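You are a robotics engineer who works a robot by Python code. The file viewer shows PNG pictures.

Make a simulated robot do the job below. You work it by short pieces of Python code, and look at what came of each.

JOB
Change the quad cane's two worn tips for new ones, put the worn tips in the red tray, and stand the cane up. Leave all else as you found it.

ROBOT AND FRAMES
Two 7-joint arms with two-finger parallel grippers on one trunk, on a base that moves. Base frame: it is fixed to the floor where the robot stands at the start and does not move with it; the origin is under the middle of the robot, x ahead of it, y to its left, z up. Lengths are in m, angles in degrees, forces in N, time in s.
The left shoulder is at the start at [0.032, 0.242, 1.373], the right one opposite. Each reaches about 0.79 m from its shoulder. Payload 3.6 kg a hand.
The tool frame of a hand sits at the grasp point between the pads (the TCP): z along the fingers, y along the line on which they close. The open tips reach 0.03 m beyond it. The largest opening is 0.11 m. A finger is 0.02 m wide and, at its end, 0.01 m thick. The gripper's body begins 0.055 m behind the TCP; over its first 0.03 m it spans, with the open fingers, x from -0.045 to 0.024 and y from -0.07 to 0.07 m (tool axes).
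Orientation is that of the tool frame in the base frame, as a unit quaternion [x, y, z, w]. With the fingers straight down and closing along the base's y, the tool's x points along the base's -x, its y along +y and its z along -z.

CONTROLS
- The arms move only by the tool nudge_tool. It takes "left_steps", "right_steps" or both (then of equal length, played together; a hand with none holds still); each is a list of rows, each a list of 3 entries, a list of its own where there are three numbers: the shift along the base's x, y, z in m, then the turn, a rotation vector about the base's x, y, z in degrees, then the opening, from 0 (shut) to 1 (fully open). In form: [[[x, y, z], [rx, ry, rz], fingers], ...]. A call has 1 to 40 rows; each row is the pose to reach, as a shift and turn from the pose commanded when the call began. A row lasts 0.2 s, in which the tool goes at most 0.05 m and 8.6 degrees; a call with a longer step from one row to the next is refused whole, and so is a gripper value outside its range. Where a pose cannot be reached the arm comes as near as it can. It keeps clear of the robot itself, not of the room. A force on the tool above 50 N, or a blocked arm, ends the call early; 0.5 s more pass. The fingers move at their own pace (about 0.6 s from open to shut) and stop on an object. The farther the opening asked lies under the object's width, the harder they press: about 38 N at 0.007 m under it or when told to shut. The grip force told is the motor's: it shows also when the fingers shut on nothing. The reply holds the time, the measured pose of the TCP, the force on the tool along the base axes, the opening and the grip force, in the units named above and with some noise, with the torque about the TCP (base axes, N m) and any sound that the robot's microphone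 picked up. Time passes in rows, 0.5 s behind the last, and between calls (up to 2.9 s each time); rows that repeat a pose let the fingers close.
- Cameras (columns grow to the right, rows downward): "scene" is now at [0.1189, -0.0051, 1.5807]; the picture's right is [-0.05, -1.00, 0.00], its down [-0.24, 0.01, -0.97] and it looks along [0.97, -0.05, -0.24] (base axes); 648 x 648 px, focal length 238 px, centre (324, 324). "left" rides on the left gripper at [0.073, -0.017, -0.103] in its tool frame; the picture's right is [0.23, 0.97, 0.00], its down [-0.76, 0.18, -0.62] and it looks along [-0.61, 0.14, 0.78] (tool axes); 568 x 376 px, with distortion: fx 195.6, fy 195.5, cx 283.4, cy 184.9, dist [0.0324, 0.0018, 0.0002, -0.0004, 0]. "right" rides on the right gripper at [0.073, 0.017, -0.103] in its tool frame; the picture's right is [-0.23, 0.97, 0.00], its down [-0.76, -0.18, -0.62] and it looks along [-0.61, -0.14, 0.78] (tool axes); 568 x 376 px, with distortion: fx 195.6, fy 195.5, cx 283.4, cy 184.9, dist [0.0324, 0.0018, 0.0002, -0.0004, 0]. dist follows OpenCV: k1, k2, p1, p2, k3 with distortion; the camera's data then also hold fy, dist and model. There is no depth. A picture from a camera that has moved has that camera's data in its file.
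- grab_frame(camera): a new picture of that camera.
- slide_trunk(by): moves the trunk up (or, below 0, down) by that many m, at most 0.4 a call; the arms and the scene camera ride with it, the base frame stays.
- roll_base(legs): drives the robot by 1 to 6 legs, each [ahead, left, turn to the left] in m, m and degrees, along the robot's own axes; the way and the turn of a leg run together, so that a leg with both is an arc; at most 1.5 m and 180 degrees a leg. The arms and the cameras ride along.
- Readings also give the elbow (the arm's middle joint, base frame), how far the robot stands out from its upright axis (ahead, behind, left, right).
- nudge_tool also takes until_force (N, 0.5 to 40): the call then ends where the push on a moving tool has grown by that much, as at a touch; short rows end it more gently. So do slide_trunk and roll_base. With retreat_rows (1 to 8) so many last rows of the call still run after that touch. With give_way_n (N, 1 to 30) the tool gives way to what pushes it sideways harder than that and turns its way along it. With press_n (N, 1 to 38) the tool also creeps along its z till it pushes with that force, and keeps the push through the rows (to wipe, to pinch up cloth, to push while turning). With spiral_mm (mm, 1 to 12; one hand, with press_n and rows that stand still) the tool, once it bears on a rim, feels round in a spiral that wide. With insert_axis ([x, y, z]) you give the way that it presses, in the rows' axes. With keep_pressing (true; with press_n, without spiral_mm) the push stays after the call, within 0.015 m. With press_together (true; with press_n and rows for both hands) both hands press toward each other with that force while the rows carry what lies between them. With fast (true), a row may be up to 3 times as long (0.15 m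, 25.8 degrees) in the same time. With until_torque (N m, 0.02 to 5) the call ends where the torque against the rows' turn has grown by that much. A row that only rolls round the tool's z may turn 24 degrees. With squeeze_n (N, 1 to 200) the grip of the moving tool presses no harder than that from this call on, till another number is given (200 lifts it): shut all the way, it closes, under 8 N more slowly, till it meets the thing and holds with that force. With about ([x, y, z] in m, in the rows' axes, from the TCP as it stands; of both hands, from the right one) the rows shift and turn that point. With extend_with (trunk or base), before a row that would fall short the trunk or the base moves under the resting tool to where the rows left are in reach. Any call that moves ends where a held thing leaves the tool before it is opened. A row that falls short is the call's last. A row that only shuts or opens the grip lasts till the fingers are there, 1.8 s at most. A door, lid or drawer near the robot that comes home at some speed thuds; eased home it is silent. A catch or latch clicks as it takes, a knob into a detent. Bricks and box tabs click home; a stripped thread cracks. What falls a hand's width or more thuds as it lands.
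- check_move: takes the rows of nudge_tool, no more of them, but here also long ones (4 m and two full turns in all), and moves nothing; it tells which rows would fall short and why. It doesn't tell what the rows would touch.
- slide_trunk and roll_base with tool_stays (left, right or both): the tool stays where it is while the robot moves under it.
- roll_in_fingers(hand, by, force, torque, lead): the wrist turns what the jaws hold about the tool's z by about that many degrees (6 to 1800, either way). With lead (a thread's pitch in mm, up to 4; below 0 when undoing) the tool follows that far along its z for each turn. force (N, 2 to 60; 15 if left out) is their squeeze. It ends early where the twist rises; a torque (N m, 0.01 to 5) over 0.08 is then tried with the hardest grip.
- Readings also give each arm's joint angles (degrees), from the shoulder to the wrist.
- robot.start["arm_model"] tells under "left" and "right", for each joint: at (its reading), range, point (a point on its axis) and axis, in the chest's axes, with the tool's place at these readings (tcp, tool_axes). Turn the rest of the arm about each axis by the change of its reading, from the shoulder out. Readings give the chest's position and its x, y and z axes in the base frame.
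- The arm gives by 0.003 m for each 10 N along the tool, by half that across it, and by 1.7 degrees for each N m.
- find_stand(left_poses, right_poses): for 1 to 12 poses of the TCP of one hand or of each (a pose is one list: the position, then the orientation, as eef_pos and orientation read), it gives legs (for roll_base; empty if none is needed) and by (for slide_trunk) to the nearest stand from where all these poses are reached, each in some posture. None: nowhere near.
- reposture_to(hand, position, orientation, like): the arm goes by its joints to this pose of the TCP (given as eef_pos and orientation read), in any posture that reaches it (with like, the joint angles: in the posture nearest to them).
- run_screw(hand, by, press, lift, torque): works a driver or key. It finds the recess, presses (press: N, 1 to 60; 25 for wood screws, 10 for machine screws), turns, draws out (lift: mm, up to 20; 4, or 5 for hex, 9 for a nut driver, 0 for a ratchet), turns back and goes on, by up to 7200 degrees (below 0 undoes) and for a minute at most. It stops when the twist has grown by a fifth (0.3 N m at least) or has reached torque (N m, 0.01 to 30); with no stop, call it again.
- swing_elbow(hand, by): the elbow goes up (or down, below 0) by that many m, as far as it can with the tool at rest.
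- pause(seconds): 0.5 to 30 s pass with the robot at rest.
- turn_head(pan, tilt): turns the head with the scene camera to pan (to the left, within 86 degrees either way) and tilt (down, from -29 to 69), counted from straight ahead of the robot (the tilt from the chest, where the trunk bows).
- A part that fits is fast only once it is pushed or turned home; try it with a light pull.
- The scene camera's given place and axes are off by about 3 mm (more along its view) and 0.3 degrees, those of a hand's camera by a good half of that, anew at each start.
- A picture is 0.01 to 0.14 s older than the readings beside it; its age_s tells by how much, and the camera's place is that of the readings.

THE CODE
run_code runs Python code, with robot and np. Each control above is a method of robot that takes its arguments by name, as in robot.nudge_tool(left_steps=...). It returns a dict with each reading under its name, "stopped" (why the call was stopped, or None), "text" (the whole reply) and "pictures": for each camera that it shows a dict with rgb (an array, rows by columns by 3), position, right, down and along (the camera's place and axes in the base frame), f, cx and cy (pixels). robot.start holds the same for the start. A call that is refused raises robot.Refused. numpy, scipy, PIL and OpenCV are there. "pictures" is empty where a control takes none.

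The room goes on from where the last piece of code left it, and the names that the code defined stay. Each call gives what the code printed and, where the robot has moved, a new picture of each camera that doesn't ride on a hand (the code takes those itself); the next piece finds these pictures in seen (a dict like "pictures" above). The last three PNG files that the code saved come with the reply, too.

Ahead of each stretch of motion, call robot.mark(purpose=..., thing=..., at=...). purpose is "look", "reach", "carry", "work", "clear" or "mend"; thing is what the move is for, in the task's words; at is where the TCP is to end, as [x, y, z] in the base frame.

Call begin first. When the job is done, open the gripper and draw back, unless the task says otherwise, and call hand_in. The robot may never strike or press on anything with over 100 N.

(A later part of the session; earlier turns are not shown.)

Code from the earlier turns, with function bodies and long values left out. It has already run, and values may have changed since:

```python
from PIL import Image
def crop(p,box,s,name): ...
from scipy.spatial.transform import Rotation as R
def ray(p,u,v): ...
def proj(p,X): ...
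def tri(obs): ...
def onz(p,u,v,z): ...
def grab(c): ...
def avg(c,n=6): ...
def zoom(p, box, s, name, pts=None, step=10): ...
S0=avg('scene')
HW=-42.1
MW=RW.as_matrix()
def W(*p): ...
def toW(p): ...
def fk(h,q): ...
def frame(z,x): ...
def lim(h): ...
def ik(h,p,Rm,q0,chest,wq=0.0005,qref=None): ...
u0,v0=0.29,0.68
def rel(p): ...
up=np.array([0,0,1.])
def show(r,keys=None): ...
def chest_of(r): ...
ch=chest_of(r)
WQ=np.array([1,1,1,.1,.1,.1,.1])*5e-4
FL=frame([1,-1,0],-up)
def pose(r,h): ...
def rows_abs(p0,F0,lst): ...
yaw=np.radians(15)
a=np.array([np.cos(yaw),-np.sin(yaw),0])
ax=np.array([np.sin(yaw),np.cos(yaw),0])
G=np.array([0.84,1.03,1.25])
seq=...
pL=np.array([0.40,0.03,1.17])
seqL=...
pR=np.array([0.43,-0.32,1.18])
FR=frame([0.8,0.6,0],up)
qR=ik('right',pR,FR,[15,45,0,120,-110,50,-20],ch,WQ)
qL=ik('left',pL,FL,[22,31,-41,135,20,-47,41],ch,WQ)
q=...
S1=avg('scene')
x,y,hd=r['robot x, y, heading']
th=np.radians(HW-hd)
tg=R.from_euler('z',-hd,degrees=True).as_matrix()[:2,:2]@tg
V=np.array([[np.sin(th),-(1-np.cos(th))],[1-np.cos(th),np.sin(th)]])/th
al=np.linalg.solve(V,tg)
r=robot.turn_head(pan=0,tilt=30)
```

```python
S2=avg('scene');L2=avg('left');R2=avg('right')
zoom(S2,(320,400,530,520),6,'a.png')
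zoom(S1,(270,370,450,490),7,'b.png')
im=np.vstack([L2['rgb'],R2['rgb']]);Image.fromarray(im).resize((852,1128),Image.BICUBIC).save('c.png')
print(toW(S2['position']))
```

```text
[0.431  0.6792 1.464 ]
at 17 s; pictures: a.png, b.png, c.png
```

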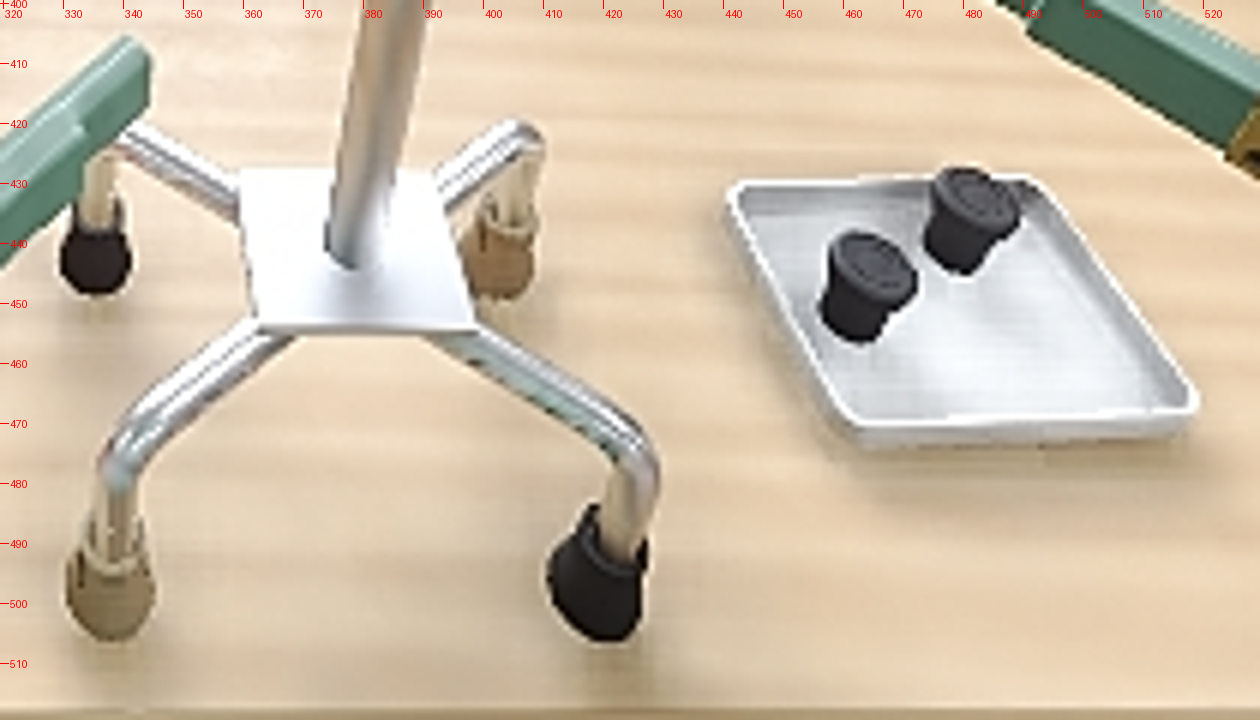

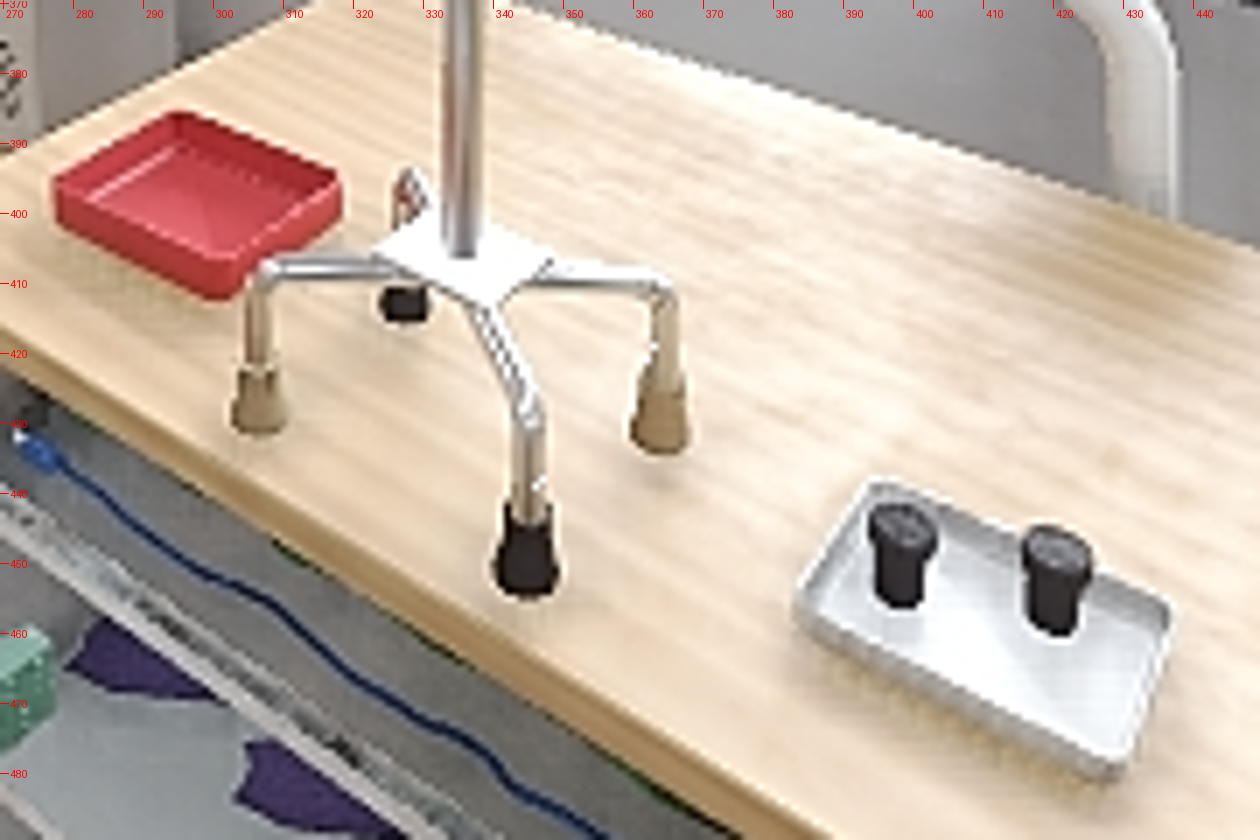

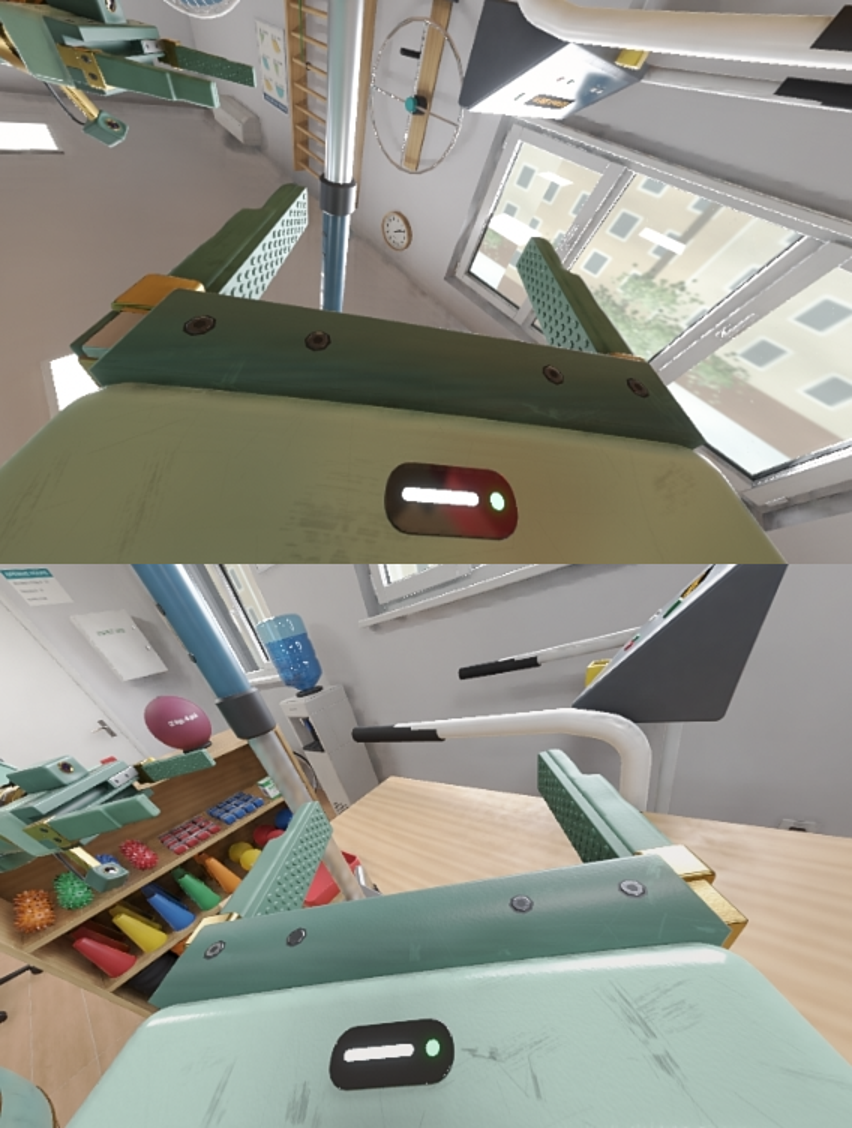

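```python
_grab=grab
def grab(c):
    q=dict(robot.grab_frame(camera=c)['pictures'][c])
    if c=='scene': q['cx']-=.5;q['cy']-=.5
    return q
for s in(S0,S1,S2): s['cx']=323.5;s['cy']=323.5
def T(n,obs):
    X,e=tri(obs);print(n,toW(X),e);return X
T('collar',[(S2,395,353.5),(L2,225.3,131),(R2,164,100.5)])
T('collar+S1',[(S2,395,353.5),(S1,336.3,344)])
T('n1',[(S2,464.7,443.7),(S1,398.5,444)]);T('n2',[(S2,481.7,432.7),(S1,420.5,447.3)])
T('A',[(S2,418.3,498),(S1,345,451.5)]);T('C',[(S2,337.8,498.3),(S1,306.5,428.7)]);T('B',[(S2,402.3,444),(S1,364,431.5)]);T('D',[(S2,335.5,443.2),(S1,327.3,413)])
T('plate nr',[(S2,399,454),(S1,339,413)]);T('plate nl',[(S2,362.5,454),(S1,323,406)]);T('plate fr',[(S2,391.5,428),(S1,349,406.5)])
zoom(S2,(365,320,425,400),10,'a.png');zoom(L2,(190,60,260,170),8,'b.png');zoom(R2,(110,50,220,170),8,'c.png')
```

```text
collar [0.7548 0.553  1.2183] [array([ 1.2, -0.2]), array([ 2.1, -0.9]), array([-2.6,  0. ])]
collar+S1 [0.754  0.5555 1.2176] [array([-0.1,  0.5]), array([ 0.1, -0.2])]
n1 [0.7955 0.3206 0.9013] [array([-0.1,  0.4]), array([ 0.2, -0.2])]
n2 [0.8273 0.2584 0.9003] [array([-0. ,  0.2]), array([ 0.1, -0.1])]
A [0.6928 0.4665 0.8608] [array([-0.2,  1. ]), array([ 0.5, -0.4])]
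C [0.6913 0.6466 0.8653] [array([-0.4,  1.2]), array([ 0.5, -0.3])]
B [0.8201 0.4649 0.8634] [array([-0.1,  0.5]), array([ 0.3, -0.2])]
D [0.8207 0.6449 0.8668] [array([-0.3,  0.8]), array([ 0.4, -0.3])]
plate nr [0.726  0.5179 0.9726] [array([-0.2,  1. ]), array([ 0.4, -0.4])]
plate nl [0.7293 0.5945 0.968 ] [array([-0.3,  1.1]), array([ 0.4, -0.4])]
plate fr [0.7911 0.5167 0.9674] [array([-0.3,  1.3]), array([ 0.6, -0.6])]
at 17 s; pictures: a.png, b.png, c.png
```

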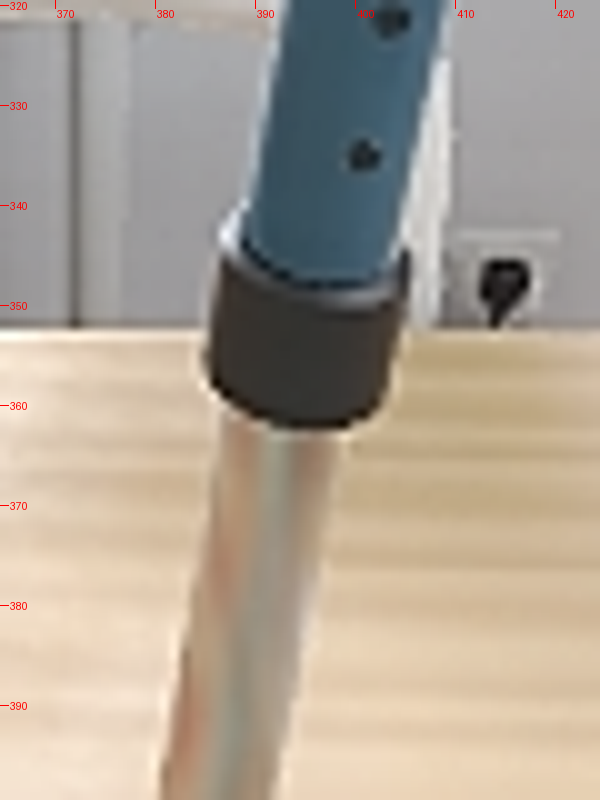

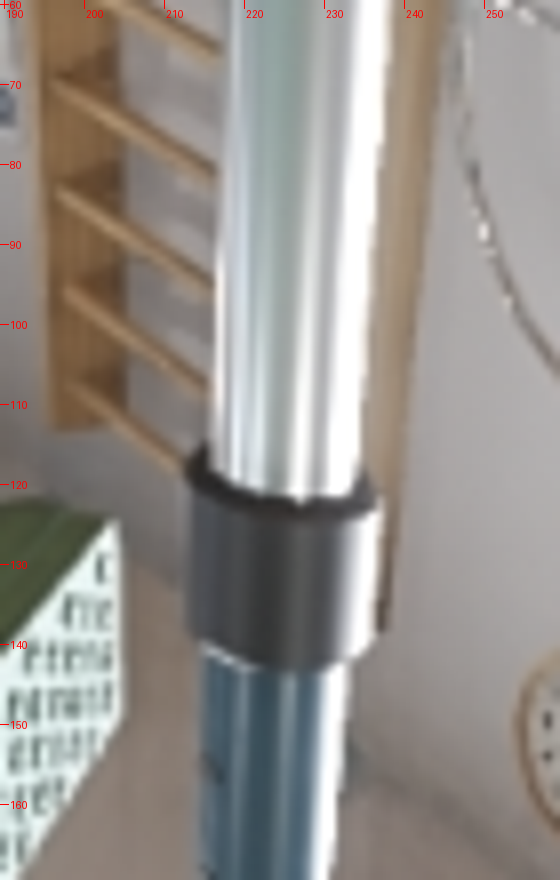

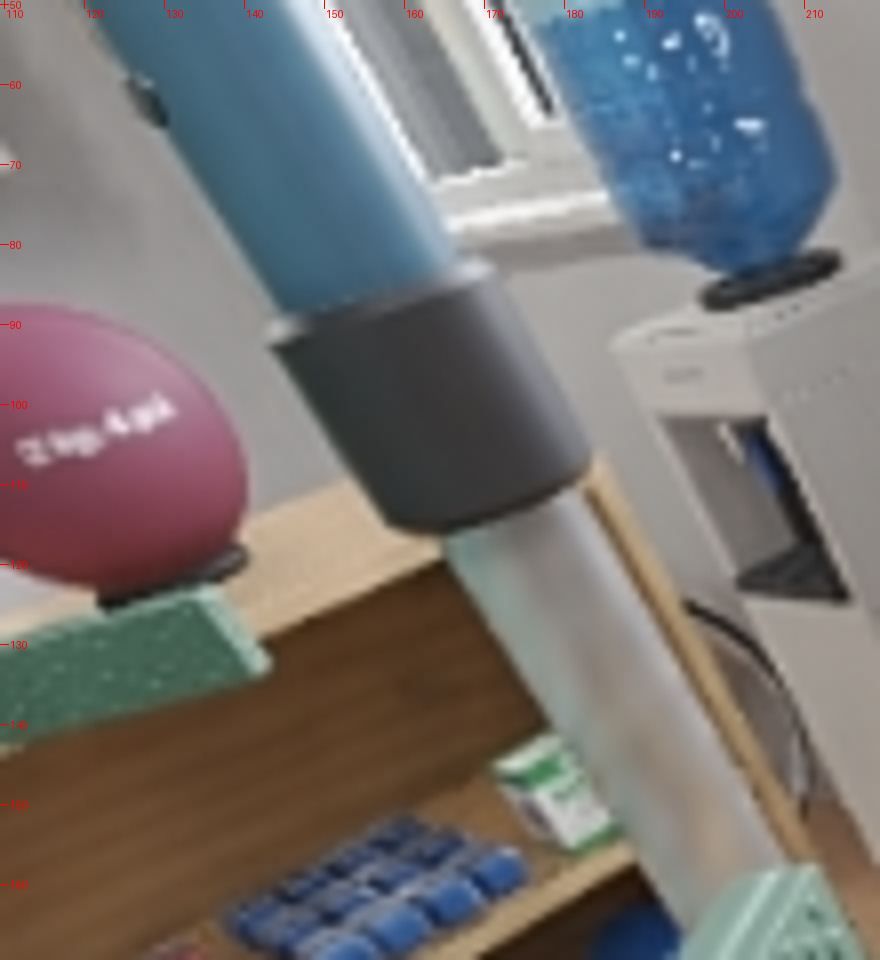

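```python
from scipy.spatial.transform import Slerp
from scipy.ndimage import gaussian_filter1d
def poseW(r,h):
    p,F=pose(r,h);return MW.T@p,MW.T@F
def state(n=4):
    rs=[robot.grab_frame(camera='left') for i in range(n)]
    return rs
def plan(start,wps,vmax=0.04,wmax=7.0,smooth=0.03,n=None,ramp=2.5):
    """start,wps: (p,F,g) in work frame; rounded corners, eased ends"""
    P=[np.array(start[0],float)]+[np.array(w[0],float) for w in wps];Fs=[start[1]]+[w[1] for w in wps];Gs=[start[2]]+[w[2] for w in wps]
    Rs=R.from_matrix(np.array(Fs))
    c=[max(np.linalg.norm(P[i+1]-P[i])/vmax,np.degrees((Rs[i+1]*Rs[i].inv()).magnitude())/wmax,1e-3) for i in range(len(wps))]
    s=np.r_[0,np.cumsum(c)];N=600;t=np.linspace(0,s[-1],N)
    pp=np.column_stack([np.interp(t,s,[p[k] for p in P]) for k in range(3)])
    qq=Slerp(s,Rs)(np.clip(t,0,s[-1])).as_quat()
    for i in range(1,N):
        if qq[i]@qq[i-1]<0:qq[i]*=-1
    gg=np.interp(t,s,Gs)
    if smooth and len(wps)>1:
        sg=min(smooth/vmax/s[-1]*N,N/8)
        def sm(x):
            e=np.vstack([2*x[0]-x[:0:-1],x,2*x[-1]-x[-2::-1]]);return gaussian_filter1d(e,sg,axis=0)[N-1:2*N-1]
        pp=sm(pp);qq=sm(qq)
    if n is None:n=int(np.ceil(s[-1]+ramp))
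    tt=np.linspace(0,n,1000);vel=np.minimum(1,np.minimum(tt,n-tt)/ramp);cum=np.cumsum(vel);cum/=cum[-1]
    out=[]
    for k in range(1,n+1):
        i=int(round(np.interp(k,tt,cum)*(N-1)));out.append((pp[i],R.from_quat(qq[i]).as_matrix(),gg[i]))
    return out
def rowsW(start,lst):
    return rows_abs(MW@start[0],MW@start[1],[(MW@p,MW@F,g) for p,F,g in lst])
CMD={h:(*poseW(r,h),1.0) for h in('left','right')}
def brief(r,hs=('left','right')):
    print('t',r['time_s'],'stopped:',r['stopped'])
    for h in hs:
        p,F=poseW(r,h)
        print(h,'p',p,'z',F[:,2].round(3),'F',toW(r[h+'_force']).round(1),'T',toW(r[h+'_torque']).round(2),'gap',r[h+'_finger_gap'],r[h+'_grip_force'],'q',r[h+'_joint angles'],'elb',toW(r[h+'_elbow']).round(2))
    known=('time_s','left_eef','right_eef','left_ori','right_ori','left_force:','right_force:','left_torque:','right_torque:','left_fing','right_fing','left_grip','right_grip','left_joint','right_joint','left_elbow','right_elbow','trunk travel','robot x','stands out','chest','head pan')
    for l in r['text'].split('\n'):
        if not l.startswith(known):print('  >',l)
def run(left=None,right=None,**kw):
    global r
    args={}
    if left is not None: args['left_steps']=rowsW(CMD['left'],left)
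    if right is not None: args['right_steps']=rowsW(CMD['right'],right)
    r=robot.nudge_tool(**args,**kw)
    special=any(k in kw for k in('press_n','give_way_n'))
    for h,l in(('left',left),('right',right)):
        if l is not None:
            p,F=poseW(r,h)
            CMD[h]=l[-1] if (r['stopped'] is None and not special and np.linalg.norm(p-l[-1][0])<0.015) else (p,F,l[-1][2])
    brief(r);return r
def mark(pu,th,p): robot.mark(purpose=pu,thing=th,at=W(*p).round(4).tolist())
SH=np.array([0.755,0.555,1.16]);FL=frame([1,-1,0],-up)
mark('reach','quad cane',SH)
run(left=plan(CMD['left'],[(SH-0.06*FL[:,2],FL,0.7)]))
L3=avg('left');zoom(L3,(130,0,430,260),4,'a.png',pts=[W(0.755,0.555,z) for z in(1.10,1.13,1.16,1.19,1.218)]+[MW@(CMD['left'][0]+FL@[sx*0.01,sy*r['left_finger_gap']/2,0.03]) for sx in(1,-1) for sy in(1,-1)],step=20)
```

```text
t 19.0 stopped: None
left p [0.7128 0.5961 1.1607] z [ 0.711 -0.703  0.002] F [0.4 0.2 1.2] T [-0.01  0.01  0.01] gap 0.076 0.0 q [72.7, 23.3, -95.4, 126.1, -4.7, -69.6, 108.6] elb [0.62 1.01 1.17]
right p [0.7232 0.3566 1.1793] z [0.805 0.594 0.001] F [ 0.5 -1.2 -0.4] T [ 0.03 -0.01  0.01] gap 0.1101 0.0 q [-27.4, 64.5, 24.5, 127.7, -50.3, 15.8, -69.9] elb [0.3  0.15 1.16]
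  > left joints allow a turn about the tool's z of: [360.0, -160.0]
at 19 s; pictures: scene, a.png
```

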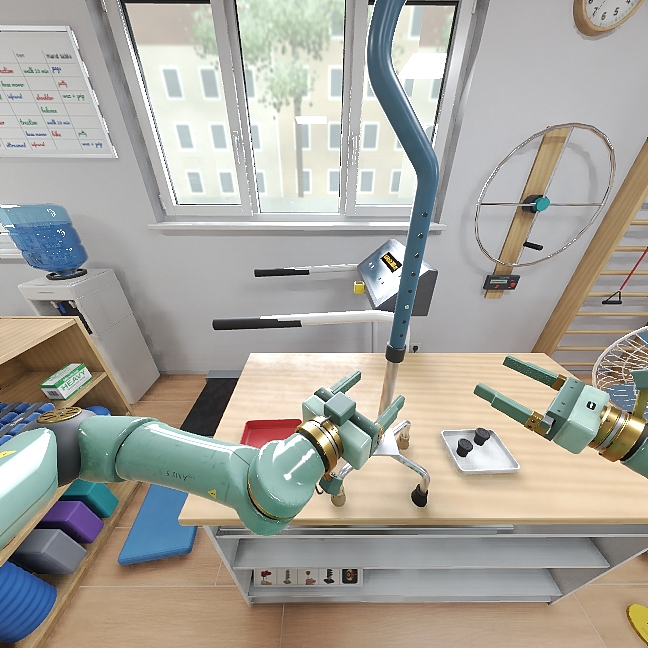

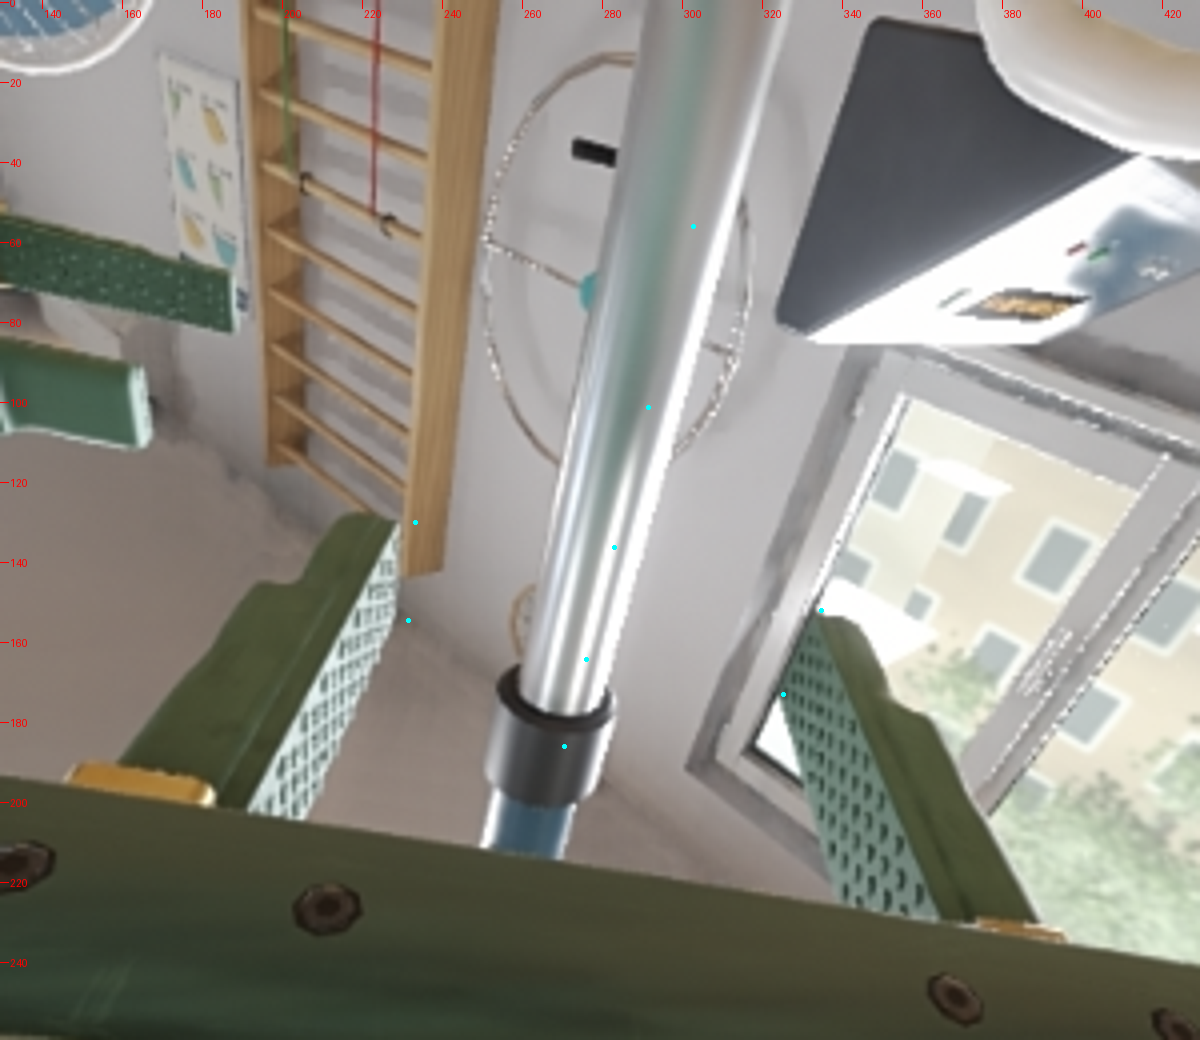

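```python
S3=avg('scene')
GP=SH-0.002*FL[:,1]+0.003*FL[:,2]
l=plan(CMD['left'],[(GP,FL,0.45)],vmax=0.03)
run(left=l+[(GP,FL,0.3),(GP,FL,0.0),(GP,FL,0.0),(GP,FL,0.0)])
L3=avg('left');zoom(L3,(130,0,430,260),3,'a.png',step=20)
```

```text
t 21.6 stopped: None
left p [0.7547 0.5504 1.161 ] z [ 0.709 -0.705  0.001] F [ 0.5  0.3 -0.1] T [-0.01 -0.01 -0.04] gap 0.0214 37.8 q [75.6, 15.2, -94.8, 112.3, -4.8, -63.2, 109.6] elb [0.64 0.97 1.18]
right p [0.7234 0.3566 1.1793] z [0.804 0.595 0.001] F [ 0.8 -0.4 -0.6] T [ 0.01 -0.02 -0.01] gap 0.1101 0.0 q [-27.4, 64.6, 24.5, 127.7, -50.3, 15.8, -69.9] elb [0.3  0.15 1.16]
  > left_mean force: [0.01, -0.23, 0.25]
  > right_mean force: [-0.14, 0.08, 0.11]
  > left joints allow a turn about the tool's z of: [360.0, -150.0]
at 22 s; pictures: scene, a.png
```

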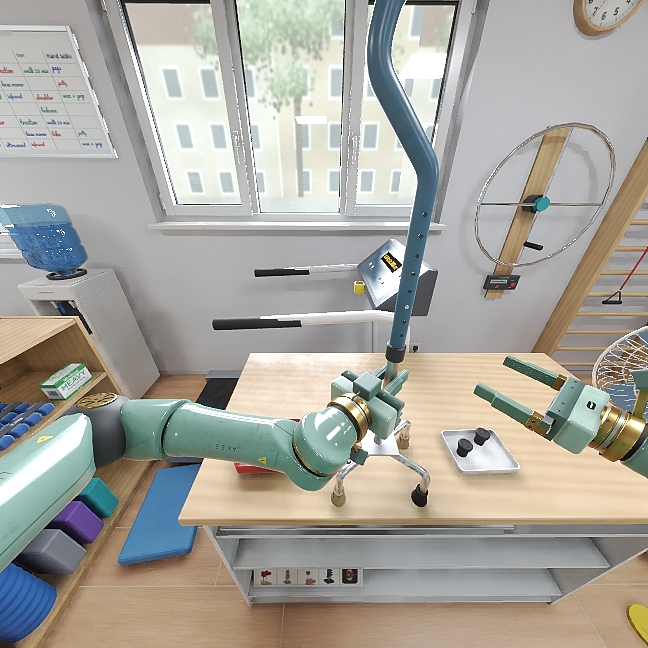

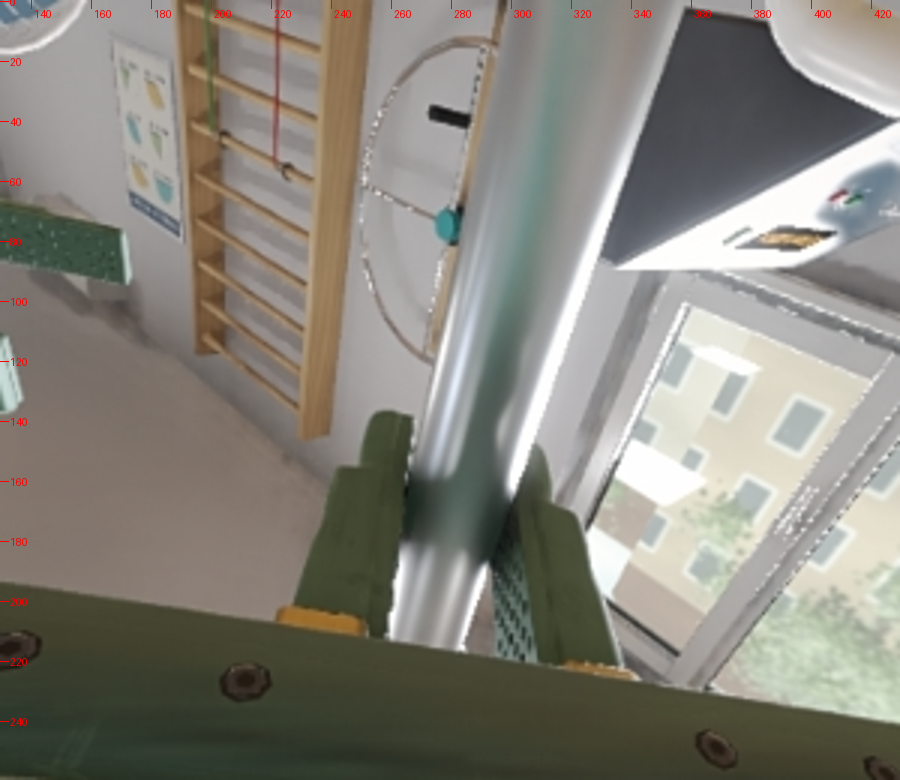

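```python
GP0=poseW(r,'left')
G=np.array([0.85,1.05,1.25])
def canepose(s,G=G):
    yw=np.radians(-45+30*s);ro=np.radians(90*s)
    z=np.array([np.cos(yw),np.sin(yw),0]);lf=np.cross(up,z);axis=np.cos(ro)*up+np.sin(ro)*lf
    p0=GP+[0,0,0.06]
    return (p0+(G-p0)*s,frame(z,-axis),0.0)
mark('carry','quad cane',G)
run(left=plan(CMD['left'],[canepose(s) for s in(0,.11,.22,1/3)],vmax=0.03,wmax=5,smooth=0.015))
def ft(n=10):
    rs=[robot.grab_frame(camera='left') for i in range(n)]
    return rs
x=robot.grab_frame(camera='left');print(x.keys(),x['text'])
```

```text
t 25.0 stopped: None
left p [0.7853 0.7178 1.2311] z [ 0.82  -0.572  0.006] F [ 0.1 -0.4 -8.9] T [-0.4   0.23  0.  ] gap 0.0214 38.2 q [72.6, 42.5, -77.4, 130.7, 8.8, -60.1, 125.8] elb [0.58 1.11 1.2 ]
right p [0.7238 0.3569 1.1791] z [0.802 0.597 0.   ] F [ 0.5 -0.1  0.3] T [ 0.02 -0.04  0.02] gap 0.1101 0.0 q [-27.4, 64.5, 24.5, 127.7, -50.3, 15.8, -70.0] elb [0.3  0.15 1.16]
  > left joints allow a turn about the tool's z of: [360.0, -130.0]
dict_keys(['stopped', 'text', 'taken', 'pictures']) taken
at 25 s; pictures: scene
```

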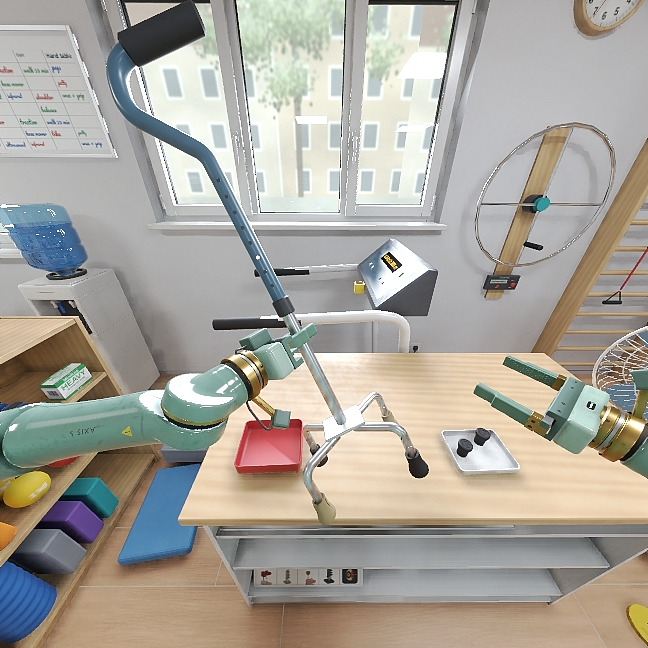

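```python
S4=avg('scene');L4=avg('left')
Image.fromarray(np.hstack([L3['rgb'][:260,180:400],L4['rgb'][:260,180:400]])).resize((1320,780),Image.BICUBIC).save('a.png')
zoom(S4,(220,400,320,490),8,'b.png')
mark('mend','quad cane',GP)
run(left=plan(CMD['left'],[canepose(s) for s in(.22,.11,0)]+[(GP+[0,0,0.012],FL,0)],vmax=0.03,wmax=5,smooth=0.015))
```

```text
t 27.8 stopped: None
left p [0.7548 0.5496 1.1745] z [ 0.704 -0.71   0.002] F [-0.2  0.2 -8.7] T [-0.13 -0.05  0.01] gap 0.0214 37.7 q [77.3, 15.2, -94.1, 113.3, -2.4, -63.3, 108.0] elb [0.64 0.97 1.19]
right p [0.7239 0.3564 1.179 ] z [0.805 0.594 0.   ] F [ 0.3 -0.3 -0.4] T [-0.01  0.    0.04] gap 0.1101 0.0 q [-27.5, 64.6, 24.7, 127.7, -50.2, 15.8, -69.8] elb [0.3  0.15 1.16]
  > left joints allow a turn about the tool's z of: [360.0, -150.0]
at 28 s; pictures: scene, a.png, b.png
```

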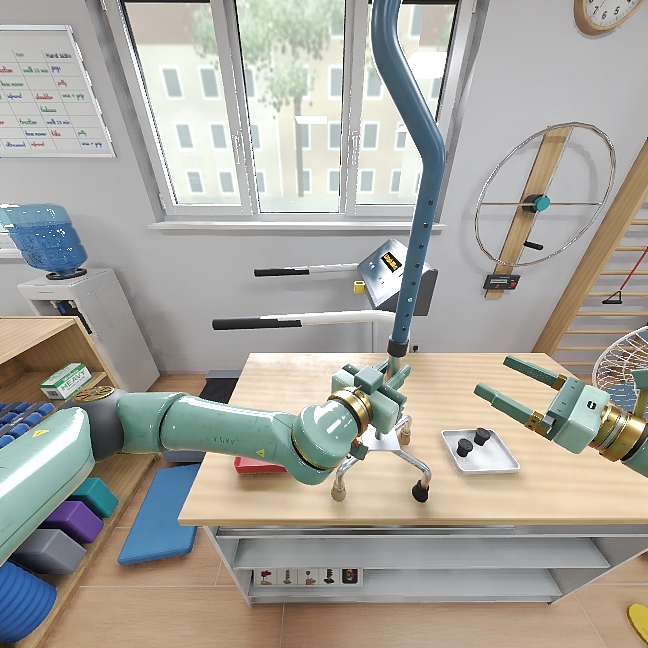

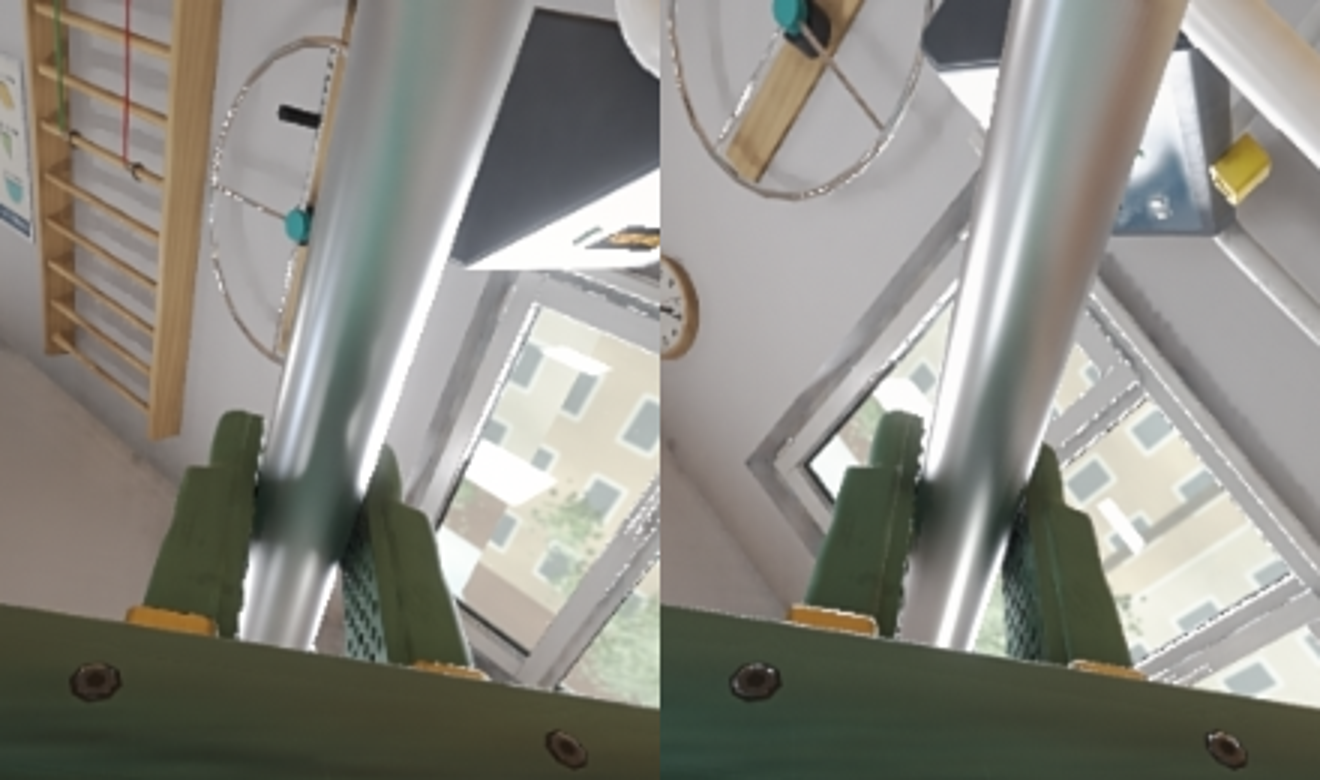

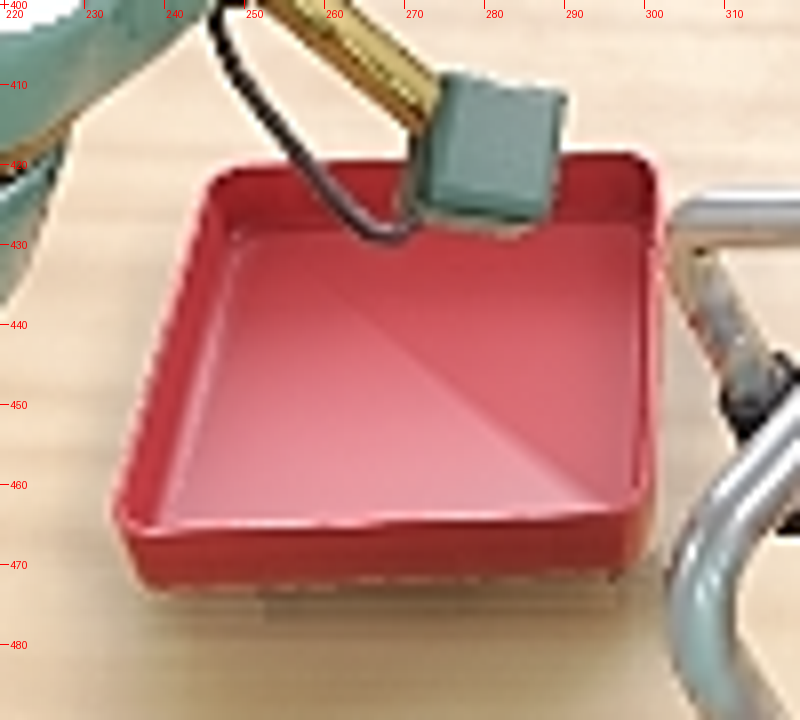

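```python
GP2=GP+[0,-0.001,0.092]
mark('mend','quad cane',GP2)
l=[(GP+[0,0,dz],FL,0) for dz in(0.007,0.003,0.0,-0.001)]+[(GP-[0,0,.001],FL,0.3),(GP-[0,0,.001],FL,0.5)]
l+=plan(l[-1],[(GP2,FL,0.45)],vmax=0.03)
run(left=l)
L3=avg('left');zoom(L3,(130,0,430,260),3,'a.png',step=20,pts=[MW@(CMD['left'][0]+[0,0,dz]) for dz in(0,-.034,-.06)])
```

```text
t 31.6 stopped: None
left p [0.7544 0.5496 1.2542] z [ 0.709 -0.705  0.003] F [ 0.9 -0.3  0.9] T [0.   0.01 0.  ] gap 0.0494 0.1 q [86.8, 15.1, -88.4, 116.7, 13.2, -66.6, 104.7] elb [0.65 0.97 1.24]
right p [0.7232 0.3566 1.1792] z [0.802 0.597 0.001] F [-0.3 -0.3  0.2] T [ 0.01 -0.02  0.01] gap 0.1101 0.1 q [-27.4, 64.5, 24.5, 127.7, -50.3, 15.8, -69.9] elb [0.3  0.15 1.16]
  > left joints allow a turn about the tool's z of: [360.0, -140.0]
at 32 s; pictures: scene, a.png
```

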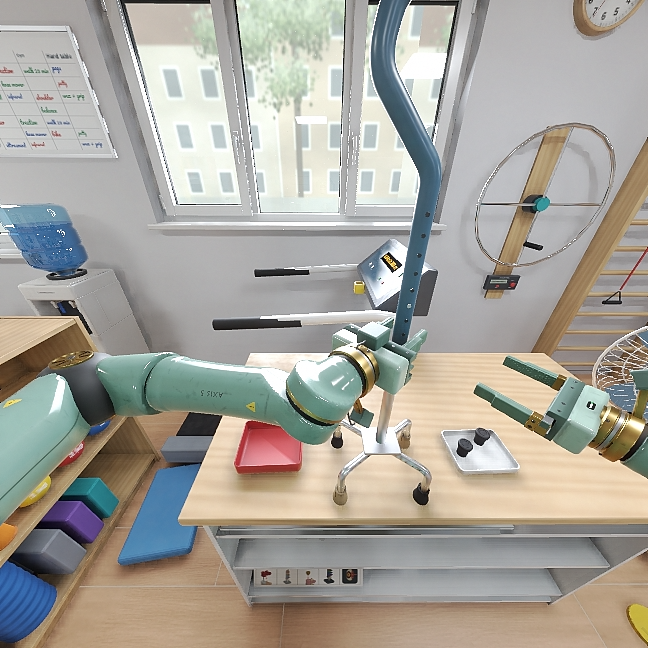

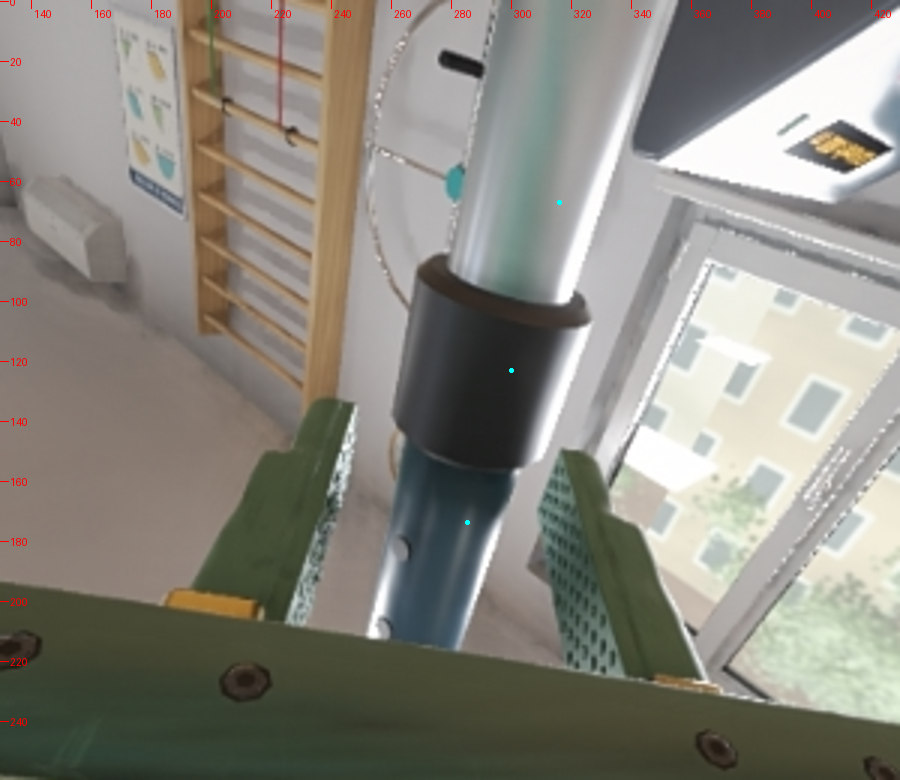

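```python
S5=avg('scene')
ZC=0.857
print('shelf',toW(onz(S5,155,450,0)),toW(onz(S5,78,590,0)))
print('red rim',[toW(onz(S4,*uv,ZC+0.032)).round(3) for uv in((246,420),(302,418),(301,463),(232,466))])
GP2=GP2-0.0015*FL[:,1]
LEG0={k:toW(onz(S5,*uv,ZC+0.005)) for k,uv in dict(A=(419.5,498),B=(403.5,444),C=(339.5,498.3),D=(337,443)).items()}
print(LEG0)
LEGL={k:FL.T@(v-[0,0,.005]-GP2) for k,v in LEG0.items()}   # sole centres in left tool frame
print(LEGL)
G=np.array([0.875,1.14,1.26])
def canepose(s):
    yw=np.radians(-45+30*s);ro=np.radians(90*s)
    z=np.array([np.cos(yw),np.sin(yw),0]);lf=np.cross(up,z);axis=np.cos(ro)*up+np.sin(ro)*lf
    p0=GP2+[0,0,0.07]
    return (p0+(G-p0)*s,frame(z,-axis),0.0)
pe,Fe,_=canepose(1);ax=-Fe[:,0];a=Fe[:,2]
print({k:pe+Fe@v for k,v in LEGL.items()})
FT=frame(ax,up)
preB=pe+Fe@LEGL['B']-0.11*ax
l=plan((GP2,FL,0),[canepose(s) for s in np.linspace(0,1,10)],vmax=0.035,wmax=5.5,smooth=0.015)
rr=plan(CMD['right'],[(preB,FT,0.6)],vmax=0.03)
rr=[CMD['right']]*(len(l)-len(rr))+rr
print(len(l),min(np.linalg.norm(x[0]+x[1]@v-(y[0]+0.03*y[1][:,2])) for x,y in zip(l,rr) for v in LEGL.values()),min((x[0]+x[1]@v)[2] for x in l[4:] for v in LEGL.values()))
pre=[(GP2,FL,0.3),(GP2,FL,0),(GP2,FL,0)]
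l=pre+l;rr=[CMD['right']]*3+rr
t=robot.check_move(left_steps=rowsW(CMD['left'],l),right_steps=rowsW(CMD['right'],rr))['text'];print(t)
```

```text
shelf [1.3545 1.753  0.    ] [0.7437 1.7053 0.    ]
red rim [array([0.881, 0.896, 0.889]), array([0.887, 0.737, 0.889]), array([0.759, 0.731, 0.889]), array([0.753, 0.894, 0.889])]
{'A': array([0.6942, 0.4631, 0.862 ]), 'B': array([0.8224, 0.4603, 0.862 ]), 'C': array([0.695 , 0.6415, 0.862 ]), 'D': array([0.8267, 0.6396, 0.862 ])}
{'A': array([ 0.395 , -0.1038,  0.0183]), 'B': array([ 0.395 , -0.0151,  0.1109]), 'C': array([ 0.395 ,  0.0229, -0.1073]), 'D': array([ 0.395 ,  0.1147, -0.0128])}
{'A': array([0.7904, 0.7537, 1.3638]), 'B': array([0.8799, 0.7298, 1.2751]), 'C': array([0.6691, 0.7862, 1.2371]), 'D': array([0.7604, 0.7618, 1.1453])}
22 0.0747220368247248 0.8979833069103823
every row is in reach
at 32 s; pictures: scene
```

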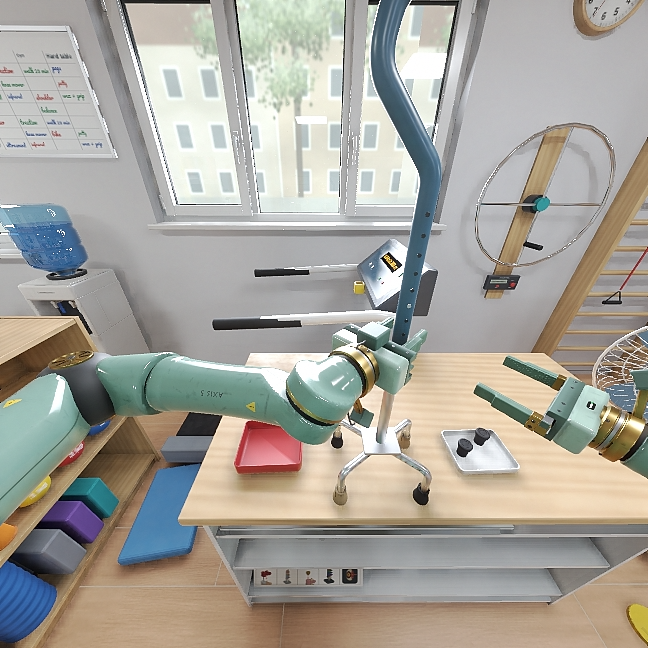

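```python
mark('reach','quad cane',GP2)
run(left=pre)
assert 0.02<r['left_finger_gap']<0.028 and r['left_grip_force']>30
GP2m=poseW(r,'left')
l=l[3:];rr=rr[3:]
l=l+[l[-1]]*3;rr=[rr[0]]*3+rr
mark('carry','quad cane',G)
run(left=l,right=rr)
R6=avg('right');zoom(R6,(0,0,568,376),2,'a.png',step=40)
```

```text
t 32.5 stopped: None
left p [0.7544 0.5501 1.2539] z [ 0.706 -0.708  0.003] F [1.2 1.4 1.5] T [ 0.03 -0.04 -0.02] gap 0.0244 37.8 q [86.7, 14.9, -88.4, 116.7, 13.2, -66.7, 104.7] elb [0.65 0.97 1.24]
right p [0.7233 0.3569 1.1794] z [0.805 0.594 0.003] F [-0.1  0.   0.4] T [0.01 0.01 0.01] gap 0.1101 0.1 q [-27.4, 64.5, 24.5, 127.7, -50.3, 15.8, -69.9] elb [0.3  0.15 1.16]
  > left_mean force: [1.33, 0.61, 1.52]
  > right_mean force: [0.11, -0.19, -0.03]
  > left joints allow a turn about the tool's z of: [360.0, -140.0]
t 38.7 stopped: None
left p [0.8757 1.1406 1.2616] z [ 0.967 -0.255 -0.001] F [ 0.  -0.5 -8.4] T [ 0.03 -0.   -0.23] gap 0.0244 38.2 q [65.6, 84.0, -62.2, 98.2, 20.9, 1.0, 155.6] elb [0.4  1.23 1.27]
right p [0.8514 0.623  1.2748] z [0.259 0.966 0.   ] F [ 0.3  0.4 -0.4] T [-0.   -0.01  0.01] gap 0.0661 0.2 q [67.6, 35.7, -50.5, 91.4, -65.3, 44.1, -63.9] elb [0.58 0.27 1.18]
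  > left joints allow a turn about the tool's z of: [360.0, -70.0]
  > right joints allow a turn about the tool's z of: [320.0, -110.0]
at 39 s; pictures: scene, a.png
```

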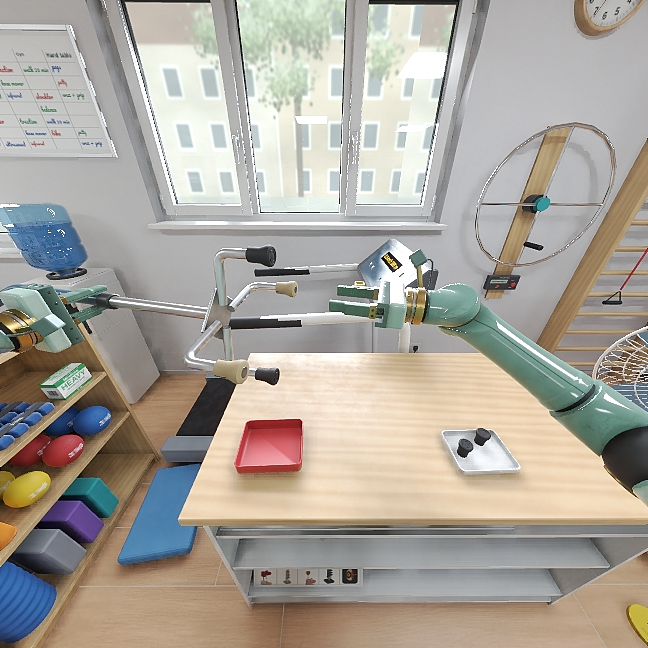

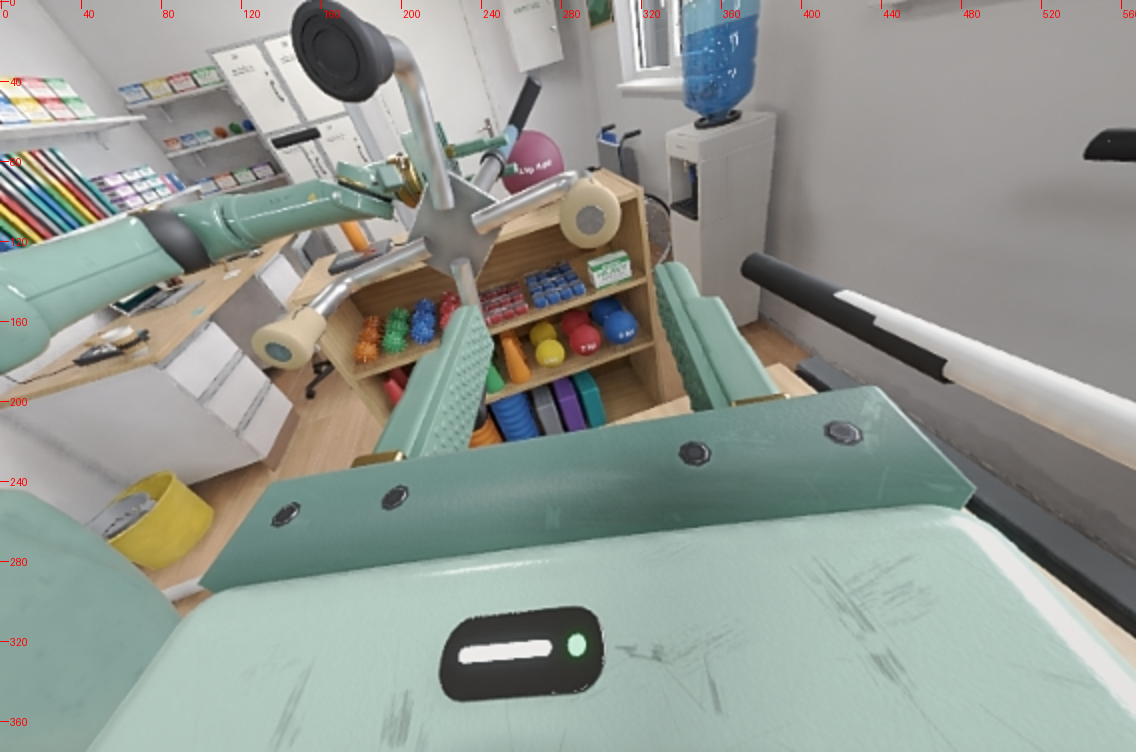

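```python
S6=avg('scene');R6=avg('right')
pl,Fl=poseW(r,'left');pr,Fr=poseW(r,'right')
PRED={k:pl+Fl@v for k,v in LEGL.items()}
def circ(c,n,rad,k=16):
    F=frame(n,[0.3,0.1,1] if abs(n[2])<.9 else [1,0,0]);return [MW@(c+rad*(F[:,0]*np.cos(t)+F[:,1]*np.sin(t))) for t in np.linspace(0,2*np.pi,k,endpoint=False)]
def fingers(r,h='right'):
    p,F=poseW(r,h);g=r[h+'_finger_gap'];return [MW@(p+F@[sx*0.01,sy*g/2,0.03]) for sx in(1,-1) for sy in(1,-1)]
pts=[MW@v for v in PRED.values()]+sum([circ(v,ax,0.018) for v in PRED.values()],[])+fingers(r)
zoom(R6,(215,70,365,190),8,'a.png',pts=pts)
zoom(S6,(180,235,370,395),7,'b.png',pts=pts)
zoom(R6,(110,0,260,200),6,'c.png',pts=pts)
```

```text
at 39 s; pictures: a.png, b.png, c.png
```

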